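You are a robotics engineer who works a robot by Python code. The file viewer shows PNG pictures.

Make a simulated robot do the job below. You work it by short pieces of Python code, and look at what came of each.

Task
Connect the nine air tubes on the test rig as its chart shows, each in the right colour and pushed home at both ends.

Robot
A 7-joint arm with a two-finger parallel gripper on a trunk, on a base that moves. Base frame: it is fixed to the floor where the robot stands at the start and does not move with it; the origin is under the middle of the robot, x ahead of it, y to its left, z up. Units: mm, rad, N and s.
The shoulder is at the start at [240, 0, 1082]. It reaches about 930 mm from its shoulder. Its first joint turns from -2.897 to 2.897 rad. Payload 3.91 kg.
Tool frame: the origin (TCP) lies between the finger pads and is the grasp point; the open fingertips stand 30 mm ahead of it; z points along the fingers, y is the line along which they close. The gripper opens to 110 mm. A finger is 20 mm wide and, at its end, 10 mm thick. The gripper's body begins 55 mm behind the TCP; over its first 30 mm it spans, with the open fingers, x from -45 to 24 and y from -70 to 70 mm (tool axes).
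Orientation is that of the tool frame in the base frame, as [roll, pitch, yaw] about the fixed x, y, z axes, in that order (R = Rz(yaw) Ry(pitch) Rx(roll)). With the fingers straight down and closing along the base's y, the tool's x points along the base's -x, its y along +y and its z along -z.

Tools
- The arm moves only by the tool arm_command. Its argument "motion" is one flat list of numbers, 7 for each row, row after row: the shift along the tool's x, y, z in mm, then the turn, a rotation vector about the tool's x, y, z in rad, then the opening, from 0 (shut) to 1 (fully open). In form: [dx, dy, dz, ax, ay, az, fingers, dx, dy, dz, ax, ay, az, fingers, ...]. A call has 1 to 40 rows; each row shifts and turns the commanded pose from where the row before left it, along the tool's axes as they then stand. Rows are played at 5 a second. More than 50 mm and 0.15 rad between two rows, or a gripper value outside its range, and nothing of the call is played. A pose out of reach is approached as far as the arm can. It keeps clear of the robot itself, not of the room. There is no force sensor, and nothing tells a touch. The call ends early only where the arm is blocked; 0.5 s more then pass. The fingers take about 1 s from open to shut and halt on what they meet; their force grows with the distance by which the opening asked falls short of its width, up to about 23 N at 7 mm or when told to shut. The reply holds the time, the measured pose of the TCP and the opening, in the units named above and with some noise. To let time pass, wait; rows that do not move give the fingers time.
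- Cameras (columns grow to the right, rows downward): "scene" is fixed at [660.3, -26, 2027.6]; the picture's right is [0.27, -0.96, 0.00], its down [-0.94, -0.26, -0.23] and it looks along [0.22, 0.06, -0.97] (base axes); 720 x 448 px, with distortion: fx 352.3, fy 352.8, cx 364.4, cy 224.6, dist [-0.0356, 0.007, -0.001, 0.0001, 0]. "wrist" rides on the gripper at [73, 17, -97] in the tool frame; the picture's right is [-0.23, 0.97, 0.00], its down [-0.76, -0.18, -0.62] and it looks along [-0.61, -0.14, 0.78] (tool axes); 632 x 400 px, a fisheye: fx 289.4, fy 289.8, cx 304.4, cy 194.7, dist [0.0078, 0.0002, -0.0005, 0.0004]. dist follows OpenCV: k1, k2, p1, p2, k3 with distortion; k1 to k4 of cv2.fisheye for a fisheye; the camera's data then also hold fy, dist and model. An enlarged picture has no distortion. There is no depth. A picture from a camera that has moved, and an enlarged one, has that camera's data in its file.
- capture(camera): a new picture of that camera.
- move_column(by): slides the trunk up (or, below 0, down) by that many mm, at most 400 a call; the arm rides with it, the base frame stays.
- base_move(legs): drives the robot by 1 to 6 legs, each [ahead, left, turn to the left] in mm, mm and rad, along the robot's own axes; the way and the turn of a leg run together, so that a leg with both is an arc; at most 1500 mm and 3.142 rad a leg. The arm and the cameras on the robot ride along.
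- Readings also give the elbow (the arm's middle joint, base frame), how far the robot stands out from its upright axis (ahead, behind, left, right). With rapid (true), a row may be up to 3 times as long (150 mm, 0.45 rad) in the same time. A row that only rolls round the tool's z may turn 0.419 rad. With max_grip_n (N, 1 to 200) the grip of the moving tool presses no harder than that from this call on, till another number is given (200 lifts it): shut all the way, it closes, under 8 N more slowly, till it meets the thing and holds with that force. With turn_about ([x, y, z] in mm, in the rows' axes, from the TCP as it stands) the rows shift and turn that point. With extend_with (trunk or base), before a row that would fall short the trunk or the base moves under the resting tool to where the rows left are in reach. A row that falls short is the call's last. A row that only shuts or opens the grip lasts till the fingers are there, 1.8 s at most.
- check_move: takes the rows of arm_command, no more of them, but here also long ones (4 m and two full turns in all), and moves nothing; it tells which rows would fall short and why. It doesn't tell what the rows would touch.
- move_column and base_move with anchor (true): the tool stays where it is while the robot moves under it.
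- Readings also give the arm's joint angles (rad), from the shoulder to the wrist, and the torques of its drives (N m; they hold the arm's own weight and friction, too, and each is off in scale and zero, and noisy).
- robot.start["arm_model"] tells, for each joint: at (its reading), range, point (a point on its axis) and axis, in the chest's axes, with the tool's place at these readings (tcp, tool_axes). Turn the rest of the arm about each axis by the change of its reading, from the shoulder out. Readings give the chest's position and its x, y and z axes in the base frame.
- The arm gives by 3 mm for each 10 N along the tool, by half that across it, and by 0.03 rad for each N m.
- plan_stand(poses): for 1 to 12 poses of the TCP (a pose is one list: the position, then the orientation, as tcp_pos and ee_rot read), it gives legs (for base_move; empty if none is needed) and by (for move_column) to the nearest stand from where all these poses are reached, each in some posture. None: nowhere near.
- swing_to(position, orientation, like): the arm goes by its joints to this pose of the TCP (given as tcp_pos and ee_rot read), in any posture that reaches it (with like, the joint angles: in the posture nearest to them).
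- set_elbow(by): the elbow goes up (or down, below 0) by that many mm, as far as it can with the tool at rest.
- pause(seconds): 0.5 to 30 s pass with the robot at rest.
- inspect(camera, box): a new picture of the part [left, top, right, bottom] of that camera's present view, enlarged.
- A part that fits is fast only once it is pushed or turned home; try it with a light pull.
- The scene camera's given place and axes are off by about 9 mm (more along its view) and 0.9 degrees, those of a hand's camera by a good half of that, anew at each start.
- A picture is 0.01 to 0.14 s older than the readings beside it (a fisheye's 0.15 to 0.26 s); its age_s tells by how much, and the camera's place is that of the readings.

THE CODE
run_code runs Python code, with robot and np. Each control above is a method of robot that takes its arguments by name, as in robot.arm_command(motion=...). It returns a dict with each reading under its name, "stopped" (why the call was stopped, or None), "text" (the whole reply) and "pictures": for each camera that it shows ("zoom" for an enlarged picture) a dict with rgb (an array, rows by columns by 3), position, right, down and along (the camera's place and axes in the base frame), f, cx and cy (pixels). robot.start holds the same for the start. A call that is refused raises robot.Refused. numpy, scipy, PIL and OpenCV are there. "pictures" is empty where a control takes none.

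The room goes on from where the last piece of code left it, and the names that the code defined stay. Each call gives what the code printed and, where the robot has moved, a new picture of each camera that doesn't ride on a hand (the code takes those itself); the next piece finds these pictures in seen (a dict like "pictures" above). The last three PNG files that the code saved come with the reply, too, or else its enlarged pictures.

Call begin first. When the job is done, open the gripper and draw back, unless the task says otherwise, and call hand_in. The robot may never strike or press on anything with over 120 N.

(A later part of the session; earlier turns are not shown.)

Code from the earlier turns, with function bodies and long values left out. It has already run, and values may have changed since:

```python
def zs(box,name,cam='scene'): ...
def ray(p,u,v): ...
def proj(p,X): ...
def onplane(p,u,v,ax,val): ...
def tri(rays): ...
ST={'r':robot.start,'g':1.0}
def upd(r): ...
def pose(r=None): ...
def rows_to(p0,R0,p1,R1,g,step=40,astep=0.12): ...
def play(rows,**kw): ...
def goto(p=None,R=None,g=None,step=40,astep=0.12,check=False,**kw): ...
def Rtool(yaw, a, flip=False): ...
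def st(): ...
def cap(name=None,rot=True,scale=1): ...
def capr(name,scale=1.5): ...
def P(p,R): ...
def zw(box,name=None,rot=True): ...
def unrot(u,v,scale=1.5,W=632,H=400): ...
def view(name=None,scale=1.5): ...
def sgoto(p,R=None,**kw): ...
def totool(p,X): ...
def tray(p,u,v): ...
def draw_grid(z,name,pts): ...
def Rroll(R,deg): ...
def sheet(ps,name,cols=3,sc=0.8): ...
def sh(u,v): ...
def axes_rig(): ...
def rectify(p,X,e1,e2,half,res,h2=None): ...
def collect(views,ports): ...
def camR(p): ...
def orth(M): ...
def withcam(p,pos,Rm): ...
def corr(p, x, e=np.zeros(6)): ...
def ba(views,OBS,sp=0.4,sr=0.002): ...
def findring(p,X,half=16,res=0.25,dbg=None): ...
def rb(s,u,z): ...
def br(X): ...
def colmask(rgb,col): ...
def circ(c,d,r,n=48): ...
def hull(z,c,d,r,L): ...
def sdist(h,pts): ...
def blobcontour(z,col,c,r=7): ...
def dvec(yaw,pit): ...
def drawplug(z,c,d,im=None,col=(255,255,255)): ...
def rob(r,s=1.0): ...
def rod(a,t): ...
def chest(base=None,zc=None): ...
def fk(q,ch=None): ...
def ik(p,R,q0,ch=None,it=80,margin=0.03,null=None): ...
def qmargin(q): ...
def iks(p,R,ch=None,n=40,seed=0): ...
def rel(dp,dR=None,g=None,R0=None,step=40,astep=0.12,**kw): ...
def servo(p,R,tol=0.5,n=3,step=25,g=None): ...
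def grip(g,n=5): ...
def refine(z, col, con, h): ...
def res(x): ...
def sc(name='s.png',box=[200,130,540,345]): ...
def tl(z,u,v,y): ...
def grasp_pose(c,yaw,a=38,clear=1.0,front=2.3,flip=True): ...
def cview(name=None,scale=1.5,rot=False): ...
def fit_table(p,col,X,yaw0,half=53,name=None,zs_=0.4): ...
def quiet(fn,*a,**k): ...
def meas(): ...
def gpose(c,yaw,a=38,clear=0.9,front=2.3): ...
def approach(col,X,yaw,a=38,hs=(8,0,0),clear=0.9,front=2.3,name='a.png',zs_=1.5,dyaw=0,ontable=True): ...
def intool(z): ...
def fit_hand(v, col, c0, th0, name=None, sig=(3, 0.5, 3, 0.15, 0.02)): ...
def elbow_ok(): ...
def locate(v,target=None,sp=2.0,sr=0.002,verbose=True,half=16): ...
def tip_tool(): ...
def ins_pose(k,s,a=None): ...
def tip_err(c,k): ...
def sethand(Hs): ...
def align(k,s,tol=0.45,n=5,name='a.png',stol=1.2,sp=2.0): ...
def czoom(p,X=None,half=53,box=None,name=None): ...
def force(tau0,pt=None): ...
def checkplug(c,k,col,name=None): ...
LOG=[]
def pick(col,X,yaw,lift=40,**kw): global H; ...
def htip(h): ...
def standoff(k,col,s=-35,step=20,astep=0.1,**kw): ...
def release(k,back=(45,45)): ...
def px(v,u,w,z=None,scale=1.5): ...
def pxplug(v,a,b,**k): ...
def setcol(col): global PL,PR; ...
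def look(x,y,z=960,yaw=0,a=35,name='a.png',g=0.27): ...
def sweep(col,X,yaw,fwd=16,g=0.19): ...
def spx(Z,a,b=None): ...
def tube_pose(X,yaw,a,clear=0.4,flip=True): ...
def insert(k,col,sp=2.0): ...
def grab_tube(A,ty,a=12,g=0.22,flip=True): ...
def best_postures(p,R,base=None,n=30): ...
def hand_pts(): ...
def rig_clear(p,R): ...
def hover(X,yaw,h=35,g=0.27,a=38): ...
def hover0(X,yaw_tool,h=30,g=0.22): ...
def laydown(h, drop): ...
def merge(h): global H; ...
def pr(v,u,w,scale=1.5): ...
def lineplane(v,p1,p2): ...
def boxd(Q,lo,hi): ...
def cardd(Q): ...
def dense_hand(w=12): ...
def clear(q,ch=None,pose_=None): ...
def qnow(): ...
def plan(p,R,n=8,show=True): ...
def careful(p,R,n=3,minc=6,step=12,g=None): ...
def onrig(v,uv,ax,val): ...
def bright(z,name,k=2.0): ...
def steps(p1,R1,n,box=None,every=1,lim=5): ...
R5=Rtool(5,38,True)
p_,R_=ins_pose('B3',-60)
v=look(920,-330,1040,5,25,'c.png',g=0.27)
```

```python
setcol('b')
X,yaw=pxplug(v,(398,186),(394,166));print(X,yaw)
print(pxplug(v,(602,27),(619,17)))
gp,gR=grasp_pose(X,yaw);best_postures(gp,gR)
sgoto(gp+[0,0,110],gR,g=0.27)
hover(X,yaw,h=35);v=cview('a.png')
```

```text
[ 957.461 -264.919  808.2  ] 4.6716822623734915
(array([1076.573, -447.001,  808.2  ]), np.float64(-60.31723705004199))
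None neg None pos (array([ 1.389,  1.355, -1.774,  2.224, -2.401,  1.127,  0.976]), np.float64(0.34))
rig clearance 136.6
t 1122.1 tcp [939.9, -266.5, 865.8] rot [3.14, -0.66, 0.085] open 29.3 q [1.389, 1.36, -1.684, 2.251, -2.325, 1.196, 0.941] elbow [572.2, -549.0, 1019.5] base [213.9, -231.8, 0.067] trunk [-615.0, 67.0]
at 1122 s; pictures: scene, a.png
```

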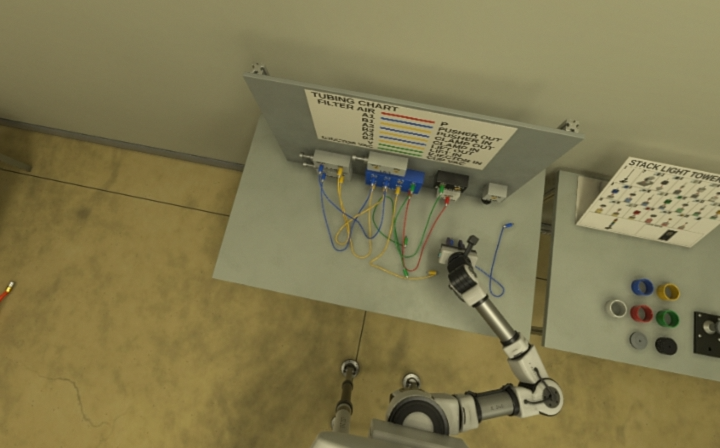

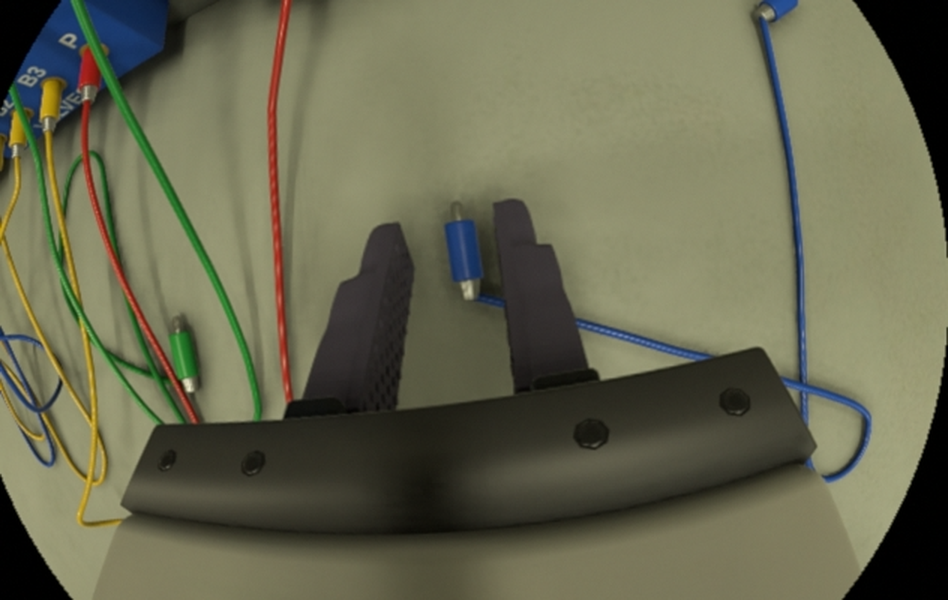

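```python
X,yaw=pxplug(v,(463,250),(457,204));print(X,yaw)
h_=pick('b',X,yaw,lift=60,hs=(15,0,0))
```

```text
[ 957.003 -265.022  808.2  ] 2.295792729413138
plug [ 956.281 -265.421  808.728] yaw 3.9 pitch -0.4 med 0.16 n 656/667
plug [ 957.154 -265.003  808.503] yaw 3.8 pitch -0.3 med 0.24 n 722/744
plug [ 955.797 -265.557  808.733] yaw 3.8 pitch 0.3 med 0.29 n 779/811
plug [ 955.445 -265.796  808.332] yaw 3.7 pitch 0.5 med 0.27 n 785/819
left [-0.825 -0.148  0.533] ang 0.005
pre [-1.823  0.7   28.514] th 52.7 tip [14.736  0.736 41.108]
opening 11.2
in hand [-0.963  0.087 27.285] th 53.7 side 1.3 med 0.24 n 181/819 tip [15.811  0.548 39.584]
H tip [14.736  0.554 41.108] th 52.7
at 1129 s; pictures: scene, a.png, b.png
```

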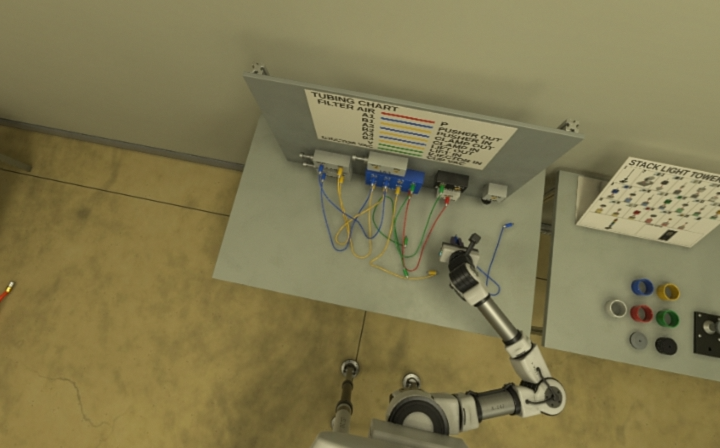

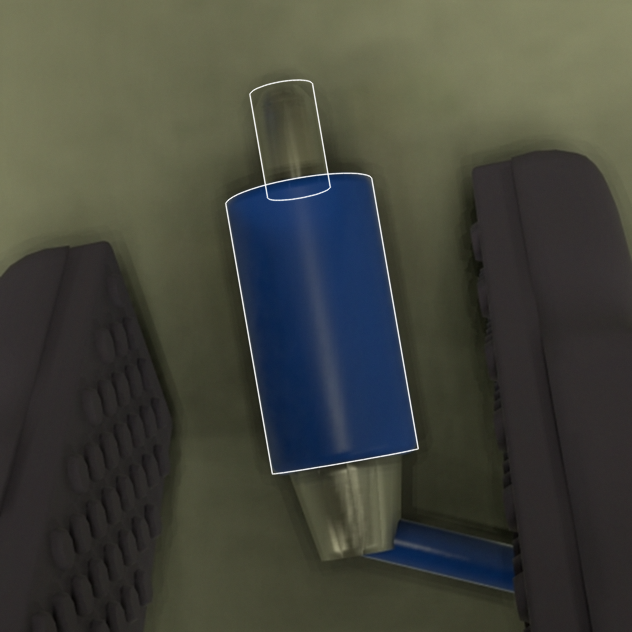

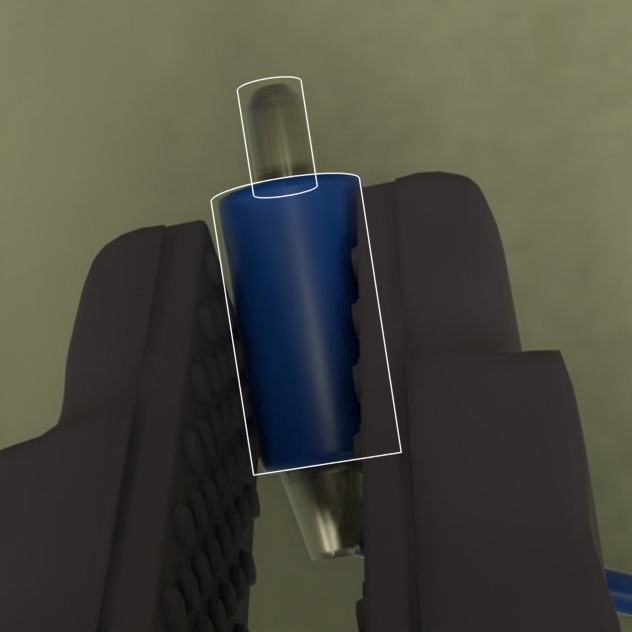

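```python
sgoto([900,-250,980],R5,step=15)
sgoto([870,-120,1000],R5,step=15);upd(robot.pause(seconds=0.5));st()
Z=zs([310,160,540,335],'a.png')
sgoto([920,-42,990],R5,step=15);upd(robot.pause(seconds=0.5));st()
Z=zs([310,160,540,335],'b.png');cview('c.png')
print(goto(*ins_pose('A3',-45),check=True),goto(*ins_pose('A3',20),check=True),rig_clear(*ins_pose('A3',9)))
```

```text
t 1133.2 tcp [870.3, -122.3, 998.9] rot [-3.141, -0.662, 0.09] open 11.2 q [1.019, 1.58, -1.363, 2.457, -2.056, 1.581, 1.381] elbow [689.5, -489.1, 1111.7] base [213.9, -231.8, 0.067] trunk [-615.0, 67.0]
t 1135.6 tcp [919.4, -41.5, 990.7] rot [3.142, -0.662, 0.082] open 11.2 q [0.733, 1.6, -1.433, 2.227, -2.122, 1.59, 1.449] elbow [756.4, -409.7, 1113.6] base [213.9, -231.8, 0.067] trunk [-615.0, 67.0]
every row is in reach every row is in reach 1.5
at 1136 s; pictures: scene, a.png, b.png, c.png
```

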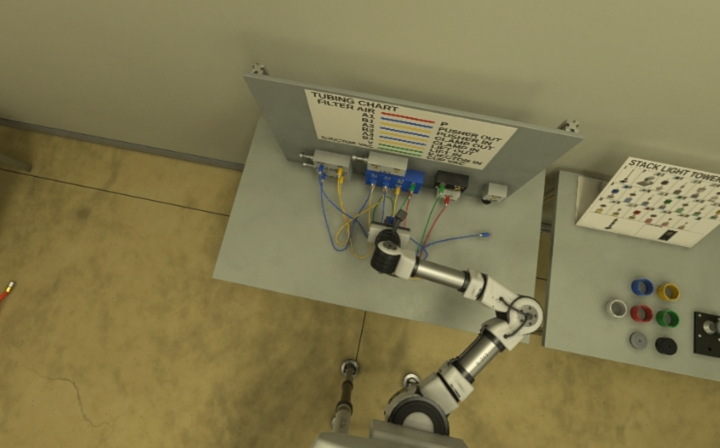

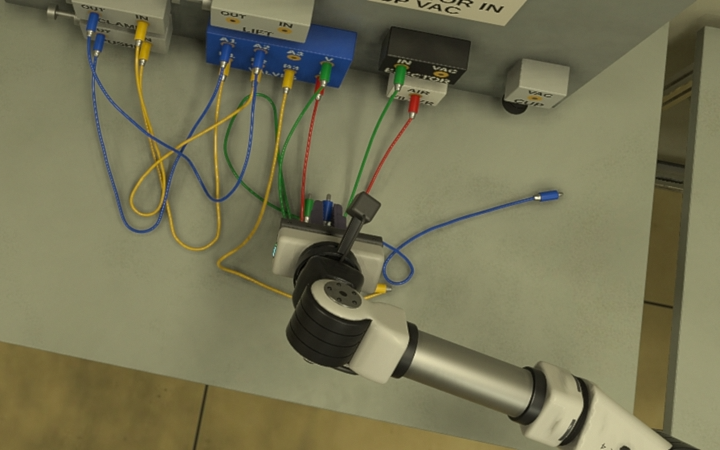

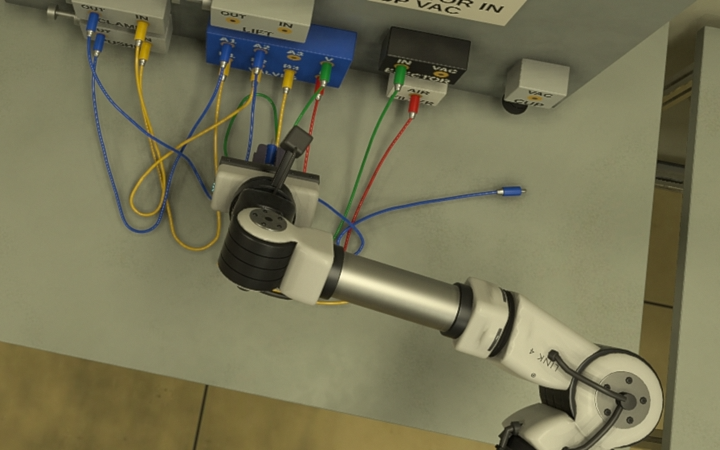

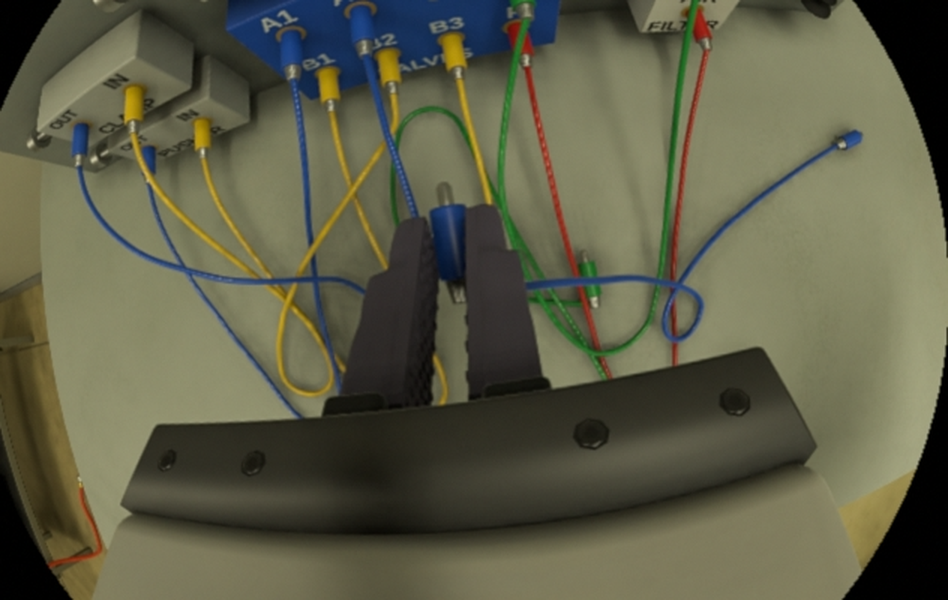

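```python
sgoto([900,-120,1060],R5,step=15)
sgoto([900,-190,1200],R5,step=15);upd(robot.pause(seconds=1));st()
Z=zs([310,160,540,335],'a.png');cview('b.png')
```

```text
t 1141.5 tcp [901.3, -189.7, 1200.5] rot [3.14, -0.662, 0.091] open 11.2 q [1.091, 1.759, -0.894, 2.119, -1.627, 1.707, 1.014] elbow [658.0, -497.0, 1190.5] base [213.9, -231.8, 0.067] trunk [-615.0, 67.0]
at 1141 s; pictures: scene, a.png, b.png
```

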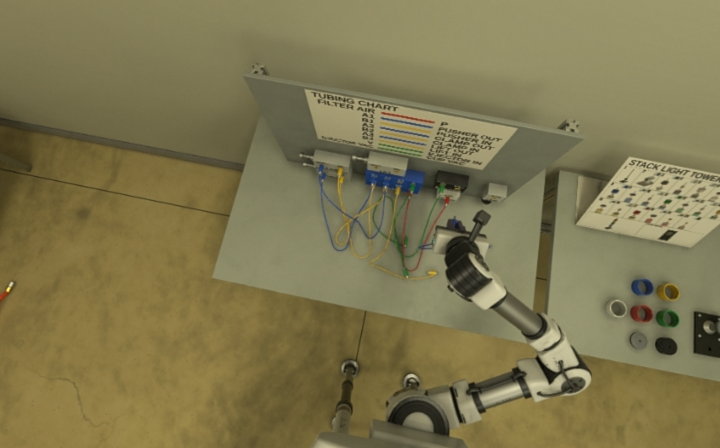

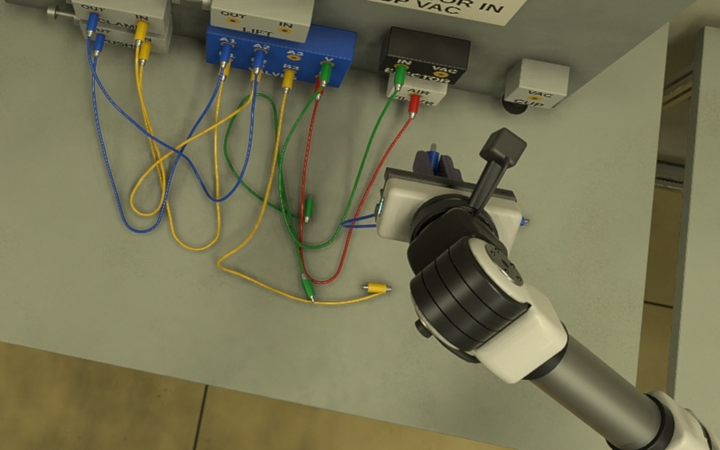

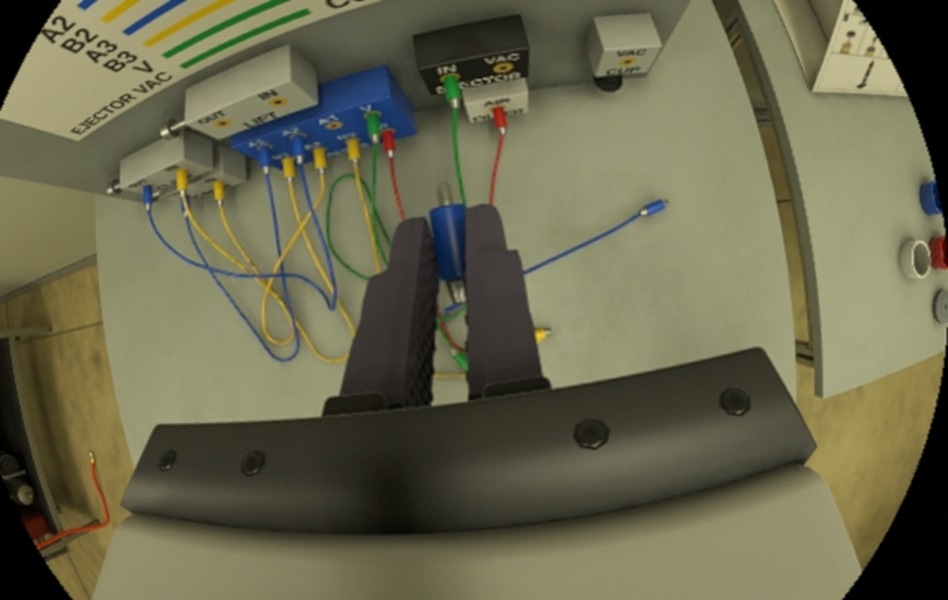

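```python
sgoto([880,-30,1110],R5,step=15)
sgoto([900,-30,1000],R5,step=15);upd(robot.pause(seconds=0.5));st()
Z=zs([310,160,540,335],'c.png')
p_,R_=ins_pose('A3',-60);sgoto(p_+[0,0,25],R_,step=12)
c=standoff('A3','b',s=-45,step=10)
```

```text
t 1147.1 tcp [899.1, -29.4, 999.3] rot [3.14, -0.664, 0.083] open 11.2 q [0.714, 1.717, -1.457, 2.26, -2.047, 1.548, 1.548] elbow [756.9, -400.4, 1157.7] base [213.9, -231.8, 0.067] trunk [-615.0, 67.0]
t 1150.9 tcp [1002.4, -42.3, 935.6] rot [-3.134, -0.651, 0.077] open 11.2 q [0.693, 1.614, -1.604, 1.977, -2.178, 1.347, 1.36] elbow [764.1, -395.9, 1114.2] base [213.9, -231.8, 0.067] trunk [-615.0, 67.0]
in hand [-1.359  0.276 27.968] th 53.4 side 0.4 med 0.16 n 195/824 tip [15.354  0.426 40.358]
H tip [14.942  0.511 40.858] th 53.0
rings [('A3', 0.0, 9.07), ('LO', 0.01, 8.97)] shift [ 0.061 -0.466 -0.423] [-0.268 -0.203  0.174]
(array([-45.608,  -1.037,   2.847]), array([-0.469,  0.288]))
at 1151 s; pictures: scene, c.png, a.png, b.png
```

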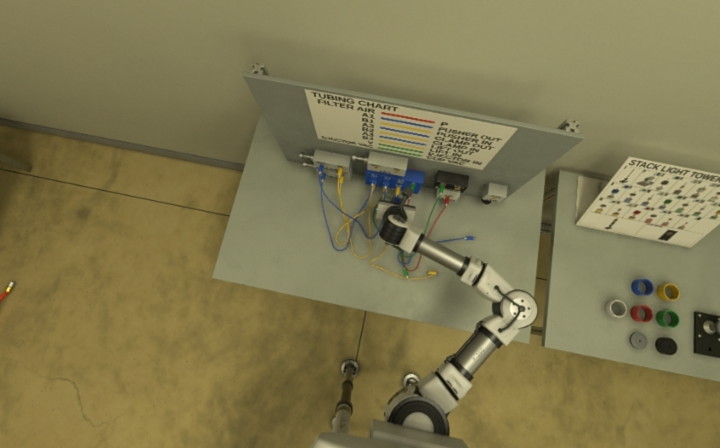

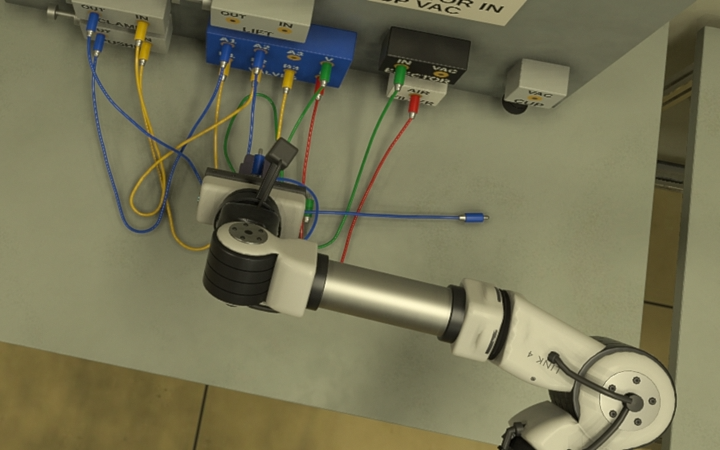

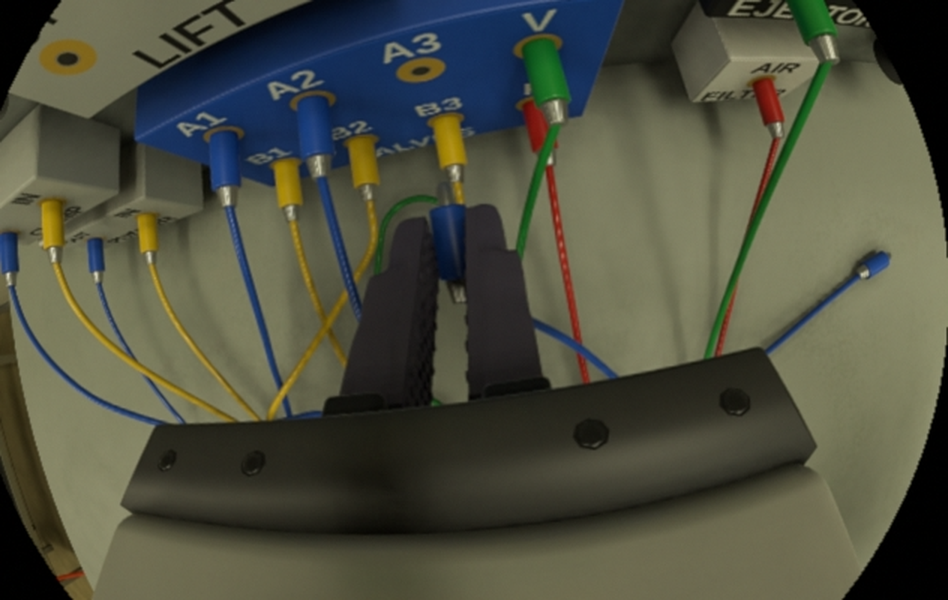

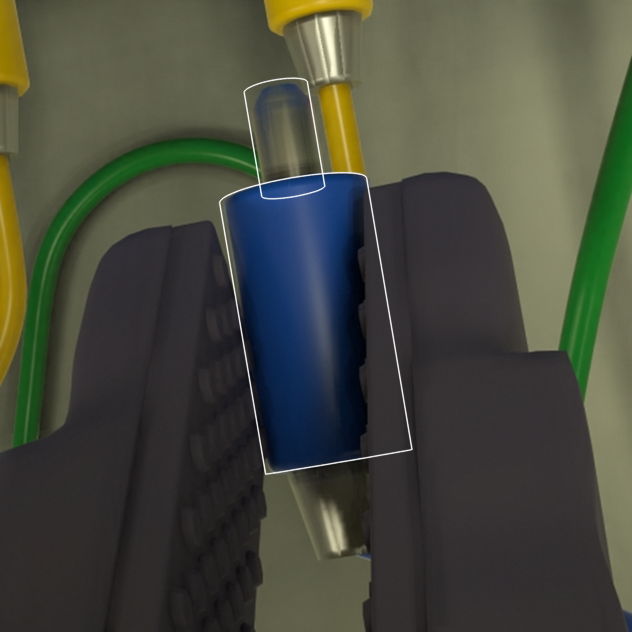

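```python
H=ST['hs'][0];print(H,tip_tool())
if insert('A3','b'): v=release('A3')
print(LOG[-1])
```

```text
(array([-1.823,  0.45 , 28.514]), array([0.796, 0.005, 0.605]), np.float64(0.9205516095825483)) [14.736  0.554 41.108]
tip [-45.619  -1.077   2.519] ang [-0.425  0.053]
tip [-15.807   0.611  -0.466] ang [-0.341  0.035]
tip [-15.81    0.613  -0.461] ang [-0.346  0.038]
tip [-4.145 -0.305 -0.579] ang [-0.351  0.049]
tip [-4.14  -0.341  0.422] ang [-0.352  0.039]
tip [-3.251  0.78   0.362] ang [-0.332  0.051]
tip [-3.688  0.294  0.223] ang [-0.333  0.049]
cmd 5.5 tip [ 2.605 -0.324  0.621] (joints [2.273 1.128 0.662] ) F [ 6.422  0.08  -0.159]
cmd 11.0 tip [ 7.24  -0.188  0.574] (joints [7.217 0.562 0.487] ) F [ 9.97   1.738 -0.013]
cmd 15.5 tip [ 8.659 -0.135  0.487] (joints [ 7.958 -0.76   0.411] ) F [17.943  1.942  0.546]
cmd 5.7 tip [ 8.485 -0.243  0.704] (joints [ 7.816  0.132 -0.784] ) F [-5.028  0.536  0.292]
HELD
opening 24.3
('A3', 'b', 8.66, -5.0, np.True_)
at 1168 s; pictures: scene, a.png, b.png, c.png
```

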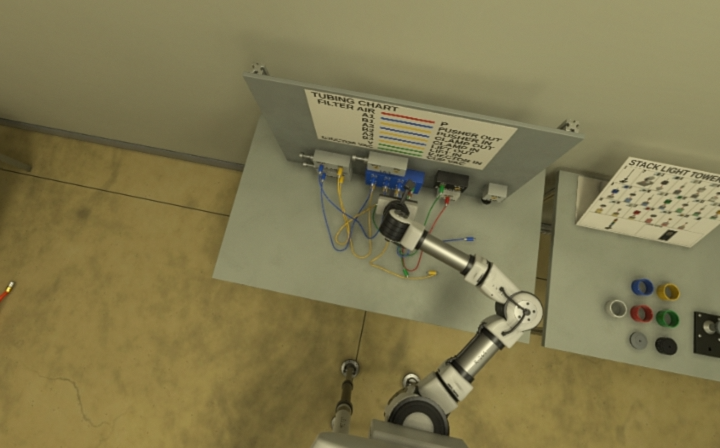

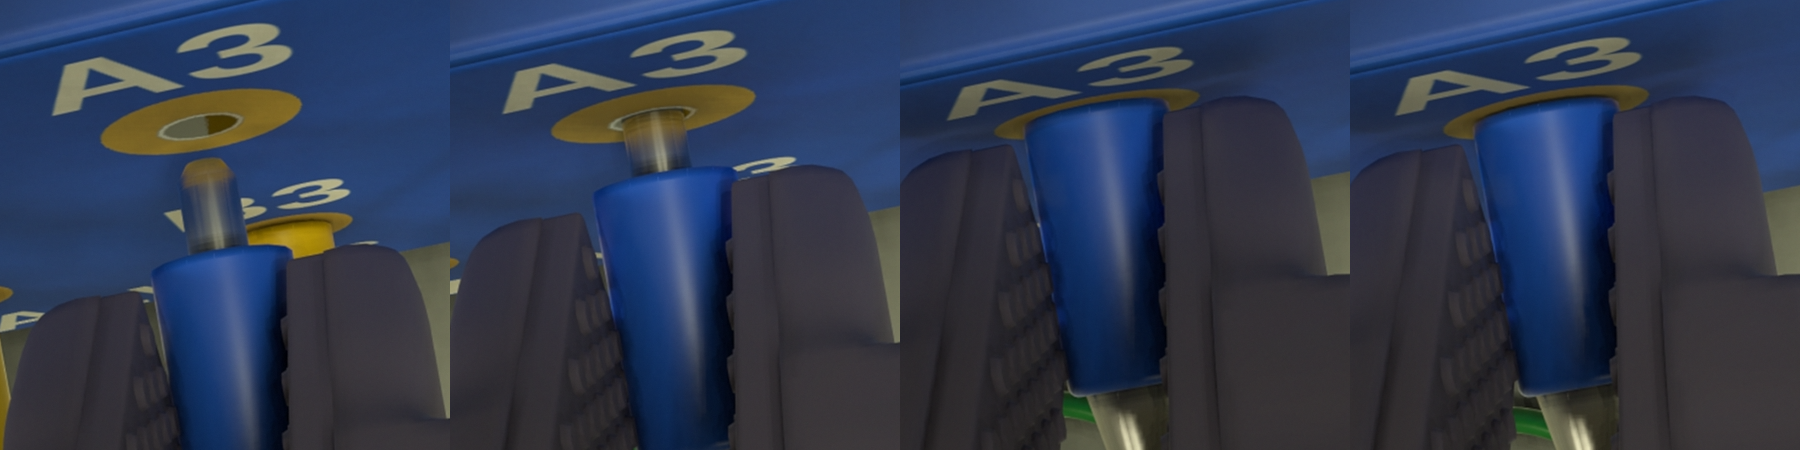

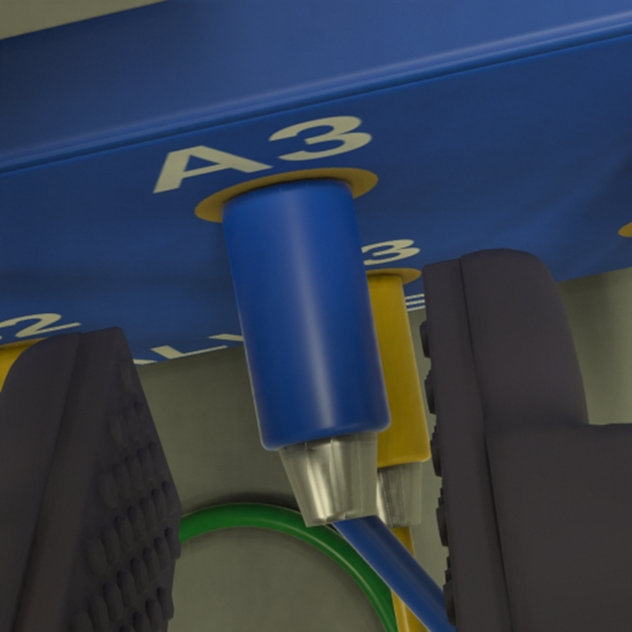

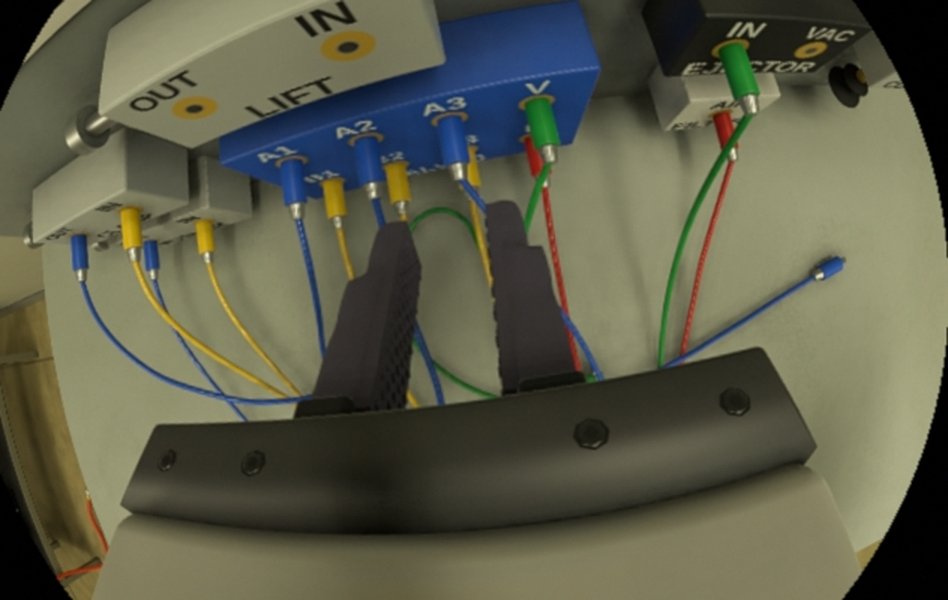

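```python
print(LOG)
sgoto([930,-40,1060],Rtool(5,30,True));upd(robot.pause(seconds=0.5))
v=look(890,-200,1060,5,25,'b.png',g=0.27)
v2=look(900,-380,1040,5,25,'c.png',g=0.27)
Z=zs([310,160,540,335],'a.png')
```

```text
[('PI', 'y', 8.68, -7.1, np.True_), ('PO', 'b', 8.74, -7.7, np.True_), ('A1', 'b', 8.87, -4.5, np.True_), ('CI', 'y', 8.46, -9.8, np.True_), ('B2', 'y', 8.9, -7.1, np.True_), ('CO', 'b', 11.46, -2.3, np.False_), ('A2', 'b', 8.88, -7.7, np.True_), ('P', 'r', 8.92, -9.6, np.True_), ('FA', 'r', 9.04, -9.8, np.True_), ('EI', 'g', 9.05, -7.5, np.True_), ('V', 'g', 9.08, -7.8, np.True_), ('B3', 'y', 8.7, -7.1, np.True_), ('A3', 'b', 8.66, -5.0, np.True_)]
t 1171.5 tcp [891.7, -199.0, 1060.5] rot [3.139, -0.437, 0.086] open 29.4 q [1.168, 1.681, -1.192, 2.231, -1.634, 1.588, 1.054] elbow [646.0, -518.7, 1153.5] base [213.9, -231.8, 0.067] trunk [-615.0, 67.0]
t 1173.4 tcp [899.0, -380.8, 1040.3] rot [-3.139, -0.435, 0.087] open 29.4 q [1.522, 1.538, -1.187, 2.096, -1.63, 1.545, 0.539] elbow [528.4, -569.8, 1097.9] base [213.9, -231.8, 0.067] trunk [-615.0, 67.0]
at 1173 s; pictures: scene, b.png, c.png, a.png
```

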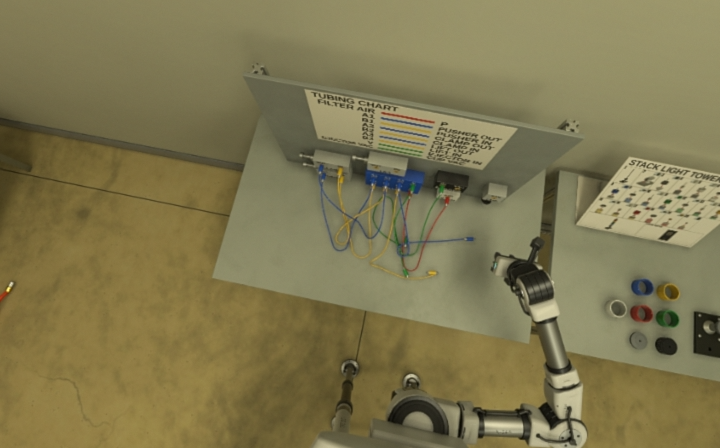

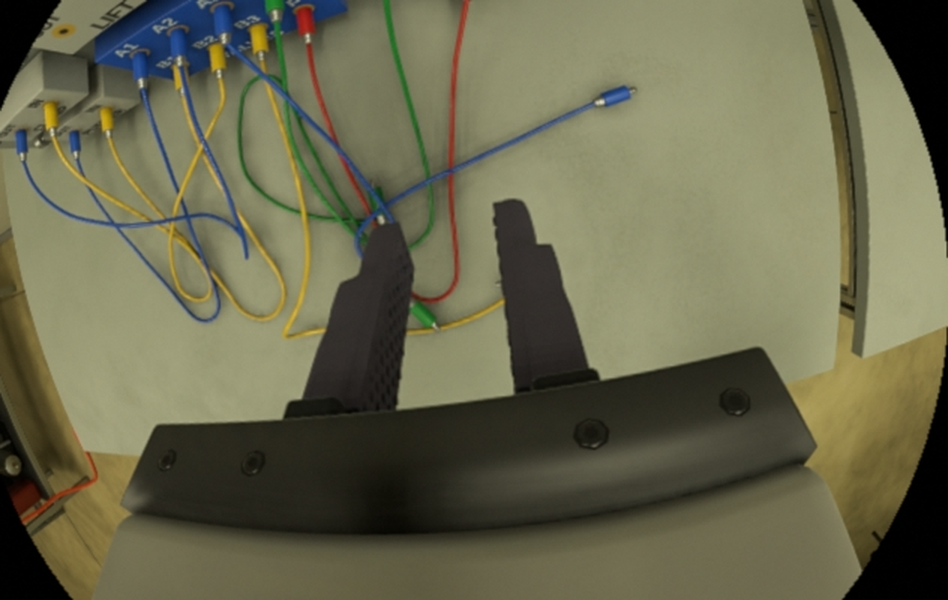

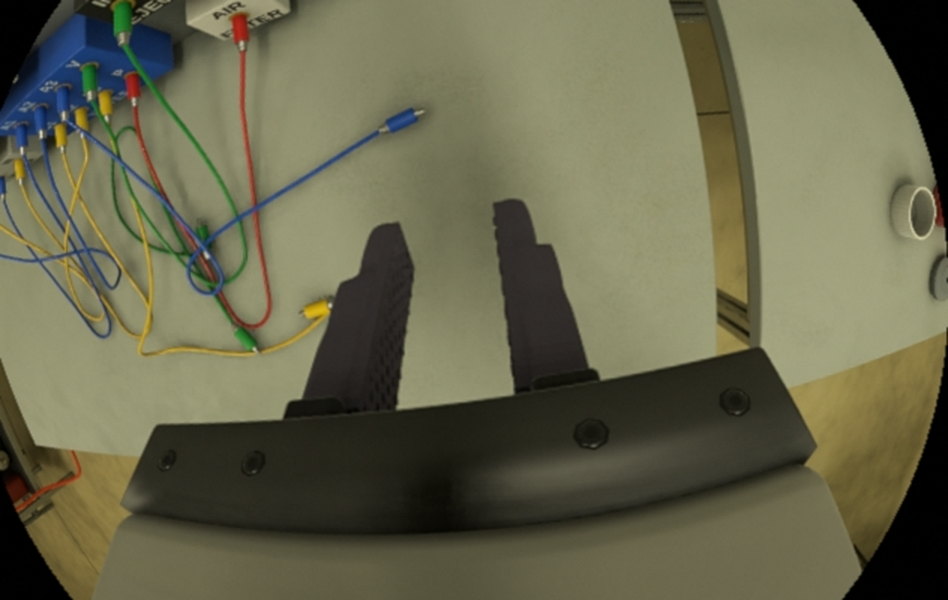

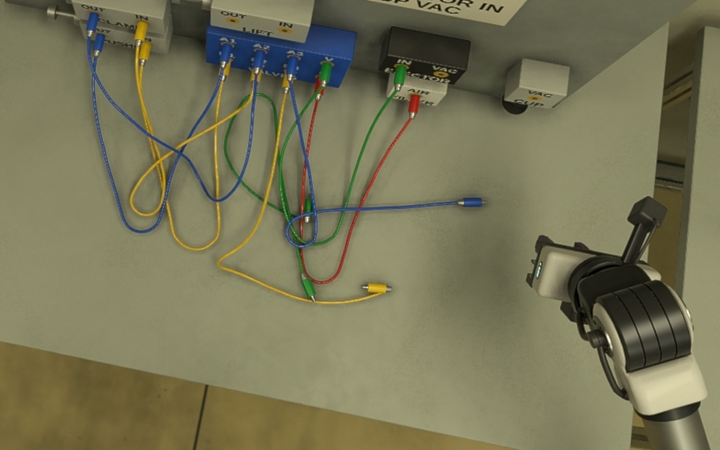

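```python
X,yaw=pxplug(v2,(401,120),(423,111));print(X,yaw)
gp,gR=grasp_pose(X,yaw);best_postures(gp,gR);print(rig_clear(gp,gR))
sgoto(gp+[-30,0,140],gR,g=0.27);st();elbow_ok()
hover(X,yaw,h=35);v=cview('a.png')
```

```text
[ 989.578 -322.158  808.2  ] -75.91894917930404
None neg None pos (array([ 0.813,  1.732, -1.978,  1.764, -1.962,  1.613,  2.385]), np.float64(0.39))
66.8
t 1176.2 tcp [956.4, -305.6, 971.9] rot [-3.14, -0.662, -1.325] open 29.4 q [0.946, 1.869, -1.696, 1.906, -1.815, 1.808, 2.297] elbow [700.2, -459.3, 1201.5] base [213.8, -231.7, 0.067] trunk [-615.0, 67.0]
rig clearance 66.8
t 1177.8 tcp [985.5, -305.5, 866.5] rot [3.14, -0.663, -1.323] open 29.4 q [0.85, 1.717, -1.878, 1.778, -1.974, 1.696, 2.335] elbow [731.3, -442.9, 1143.0] base [213.8, -231.8, 0.067] trunk [-615.0, 67.0]
at 1178 s; pictures: scene, a.png
```

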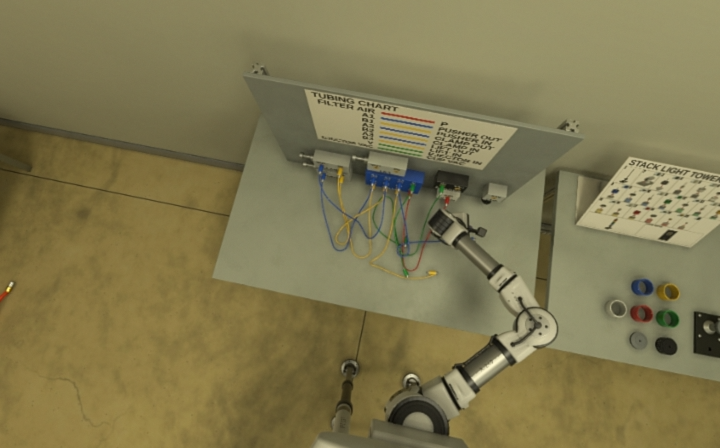

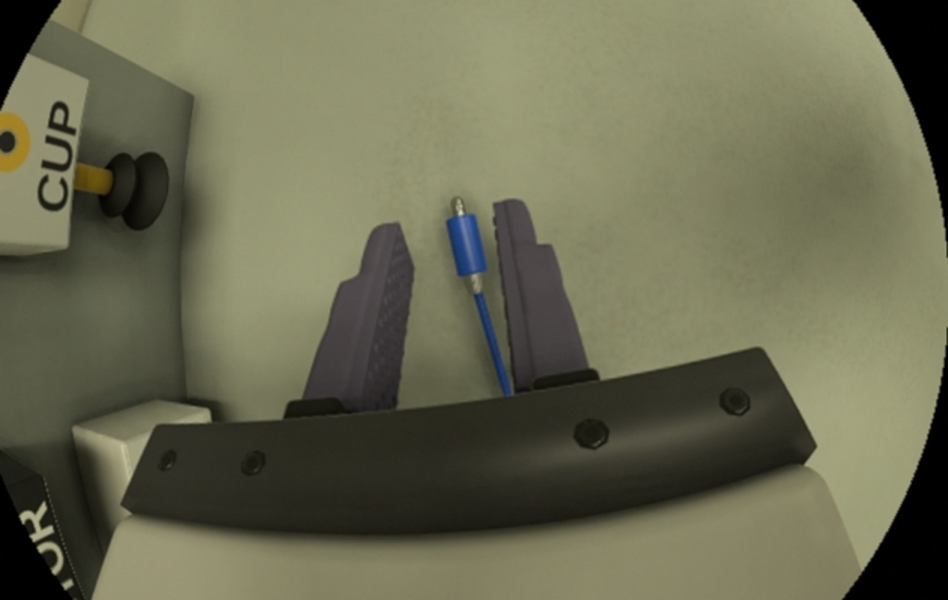

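```python
X,yaw=pxplug(v,(466,244),(458,199));print(X,yaw)
h_=pick('b',X,yaw,lift=60,hs=(15,0,0))
```

```text
[ 989.382 -324.257  808.2  ] -75.86832701050609
plug [ 988.746 -323.387  808.222] yaw -72.7 pitch -0.5 med 0.17 n 626/651
plug [ 990.051 -323.104  808.299] yaw -72.9 pitch -0.4 med 0.17 n 718/740
plug [ 988.504 -322.561  807.468] yaw -73.1 pitch 1.1 med 0.22 n 770/815
plug [ 989.63  -323.434  808.366] yaw -73.0 pitch 0.5 med 0.21 n 788/820
left [-0.305 -0.364  0.242] ang 0.004
pre [-1.275  1.07  29.405] th 52.5 tip [15.219  1.157 42.084]
opening 11.7
in hand [-1.418  0.341 29.689] th 51.7 side 0.5 med 0.29 n 364/804 tip [14.899  0.516 42.594]
H tip [15.113  0.541 42.254] th 52.2
at 1185 s; pictures: scene, a.png, b.png
```

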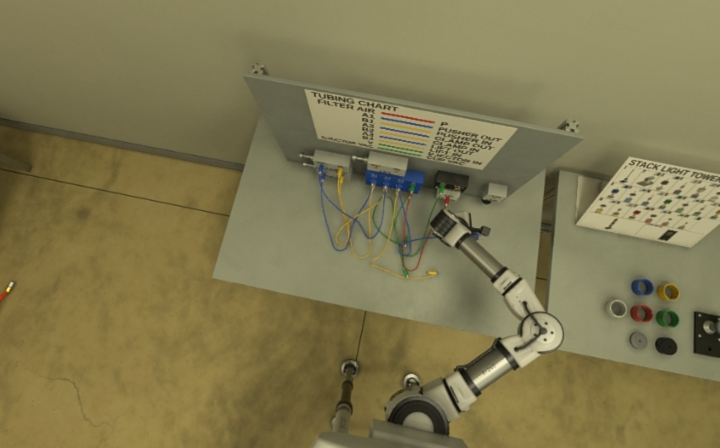

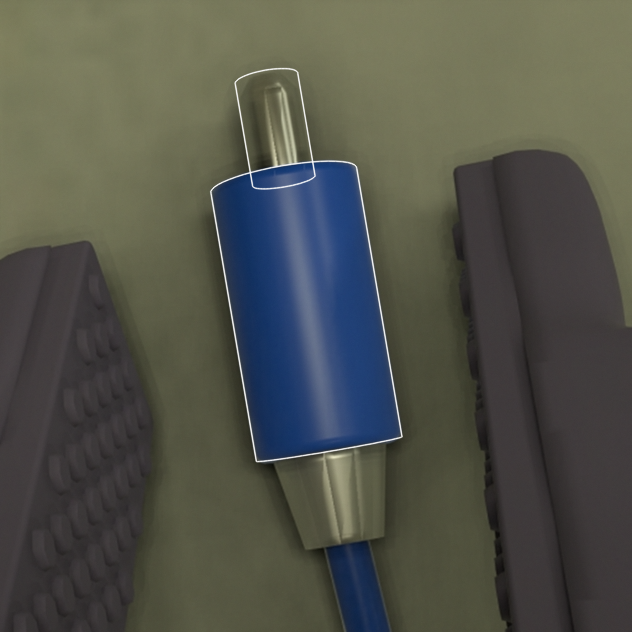

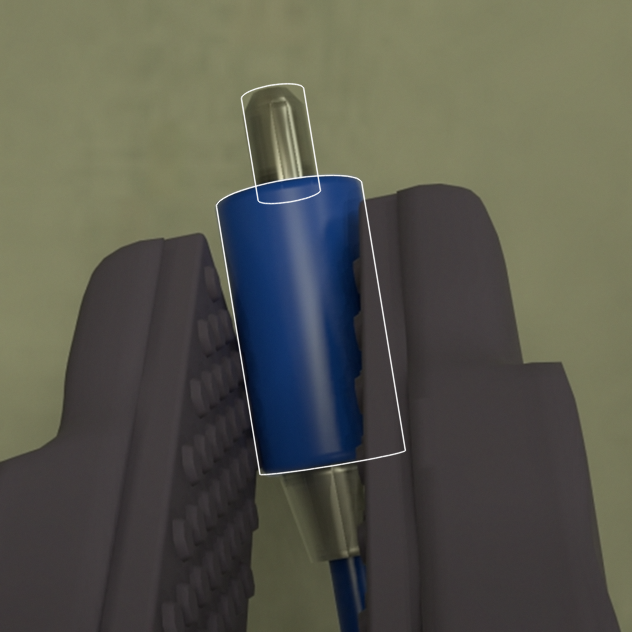

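```python
steps([870,-390,1030],Rtool(-70,38,True),4,box=[330,170,530,320],every=2,lim=6)
Z=zs([310,160,540,335],'a.png')
```

```text
[955.9, -329.4, 925.6] [ 0.414 -0.794 -1.153]
[927.6, -349.3, 960.8] [ 0.345 -0.591 -1.177]
[898.9, -368.8, 994.0] [ 0.786 -0.92  -1.277]
[870.4, -389.5, 1030.7] [ 0.635 -0.985 -1.13 ]
t 1193.9 tcp [870.4, -389.5, 1030.7] rot [3.14, -0.662, -1.219] open 11.7 q [1.374, 1.993, -1.504, 2.199, -1.759, 1.721, 2.103] elbow [572.3, -520.6, 1250.7] base [213.9, -231.8, 0.067] trunk [-615.0, 67.0]
at 1194 s; pictures: scene, c.png, a.png
```

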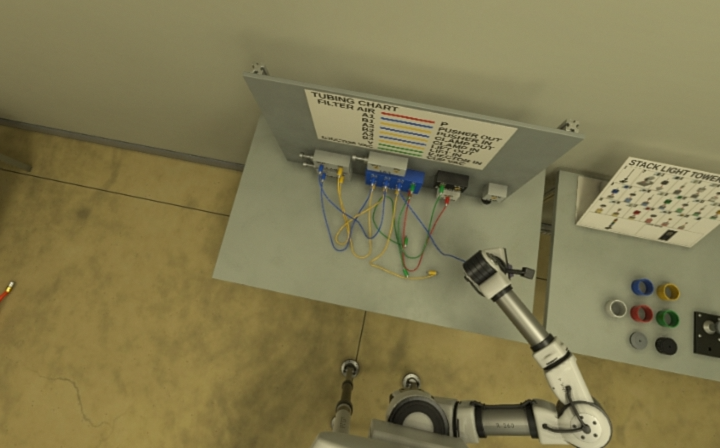

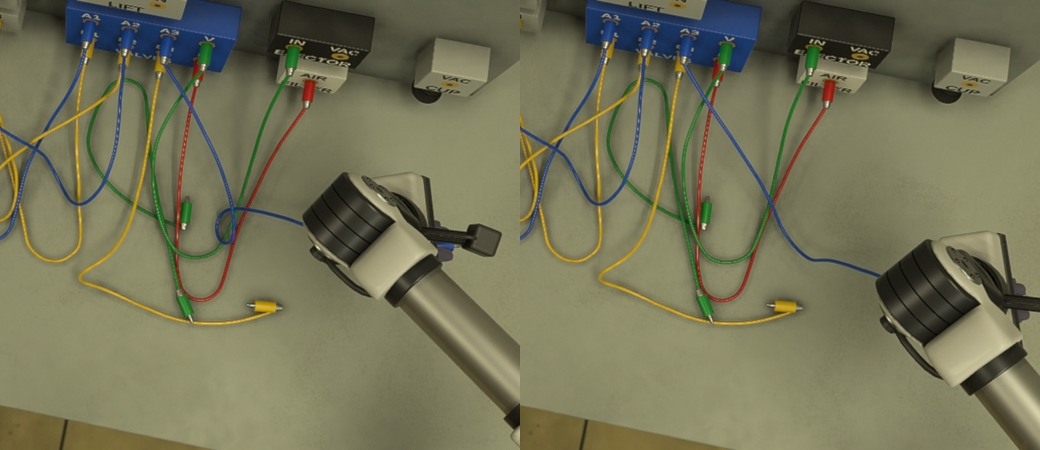

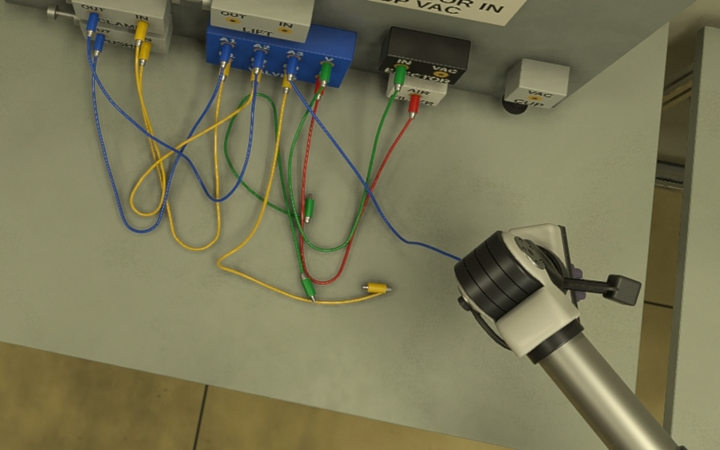

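```python
RING=9.03
r=sgoto([860,-260,1190],Rtool(-35,38,True),step=15,astep=0.08)
if r: r=sgoto([830,-60,1210],Rtool(5,38,True),step=15,astep=0.08)
upd(robot.pause(seconds=0.5));st();Z=zs([310,160,540,335],'a.png')
if r: r=sgoto([830,30,1170],Rtool(5,38,True),step=15,astep=0.08)
upd(robot.pause(seconds=0.5));st();Z=zs([310,160,540,335],'b.png');cview('c.png')
print(goto(*ins_pose('LO',-45),check=True),goto(*ins_pose('LO',20),check=True),rig_clear(*ins_pose('LO',9)))
```

```text
t 1201.2 tcp [829.8, -60.5, 1209.2] rot [3.139, -0.666, 0.095] open 11.7 q [0.888, 2.044, -0.925, 2.178, -1.475, 1.67, 1.401] elbow [683.7, -422.0, 1281.8] base [213.9, -231.8, 0.067] trunk [-615.0, 67.0]
t 1203.5 tcp [830.0, 28.7, 1170.6] rot [-3.136, -0.662, 0.088] open 11.7 q [0.553, 2.005, -1.105, 2.124, -1.625, 1.74, 1.59] elbow [751.0, -334.6, 1267.4] base [213.9, -231.8, 0.067] trunk [-615.0, 67.0]
every row is in reach every row is in reach 2.6
at 1204 s; pictures: scene, a.png, b.png, c.png
```

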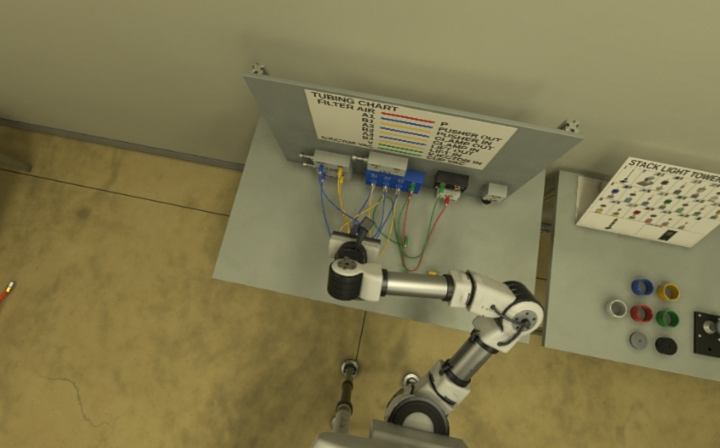

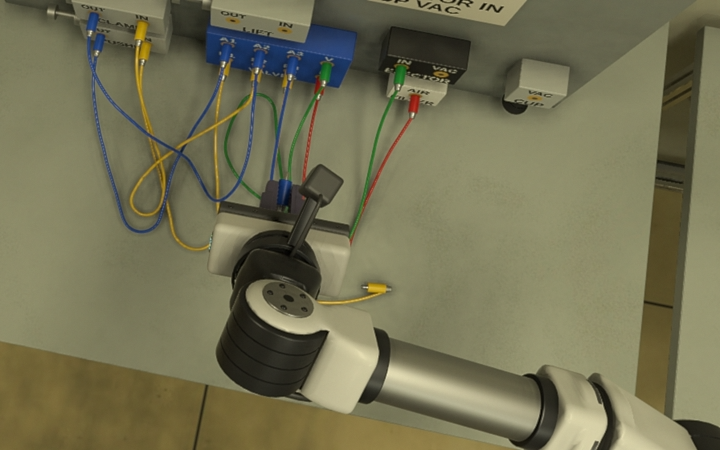

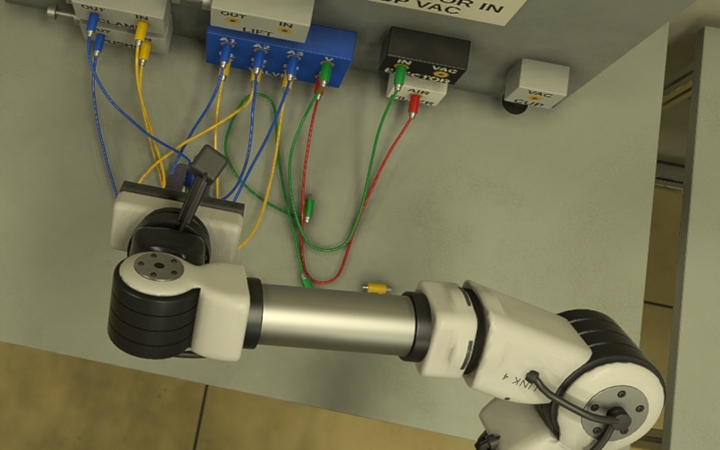

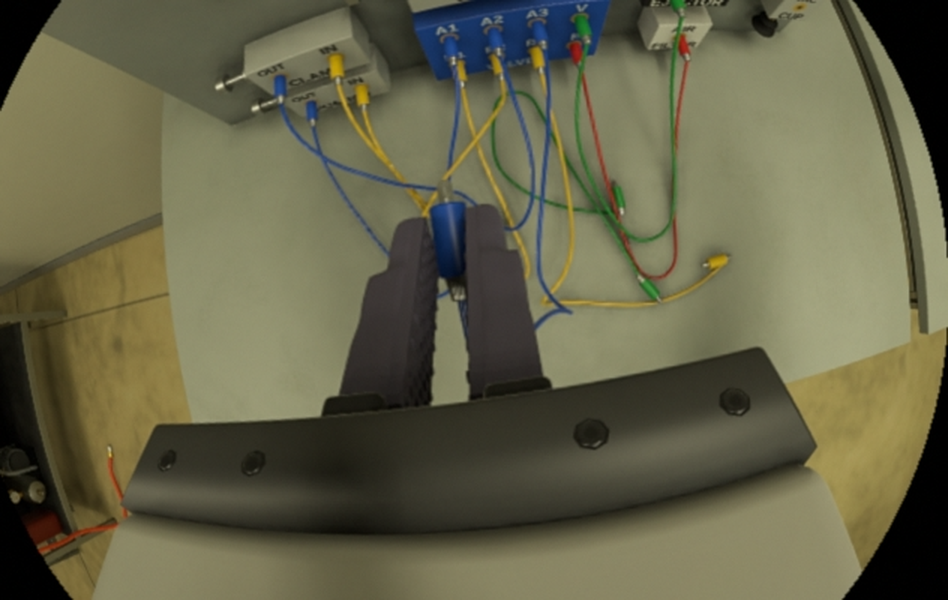

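```python
sgoto([900,45,1060],R5,step=15)
c=standoff('LO','b',s=-45,step=12)
Z=zs([310,160,540,335],'c.png')
```

```text
t 1208.5 tcp [995.2, 42.5, 1021.8] rot [-3.139, -0.661, 0.08] open 11.7 q [0.476, 1.799, -1.529, 1.848, -1.99, 1.421, 1.417] elbow [786.7, -319.0, 1181.1] base [213.9, -231.8, 0.067] trunk [-615.0, 67.0]
in hand [ 0.417  0.924 27.514] th 45.7 side 0.5 med 0.45 n 168/797 tip [15.312  1.122 42.037]
SLIPPED? using the in-hand fit -2.6343655840874542 0.5396036567453458
H tip [15.312  1.122 42.037] th 45.7
rings [('LO', 0.04, 9.12), ('LI', 0.04, 9.12)] shift [ 0.263  0.78  -0.267] [ 0.755  0.046 -1.691]
(array([-45.221,  -0.743,   3.624]), array([-0.719, -6.51 ]))
at 1208 s; pictures: scene, a.png, b.png, c.png
```

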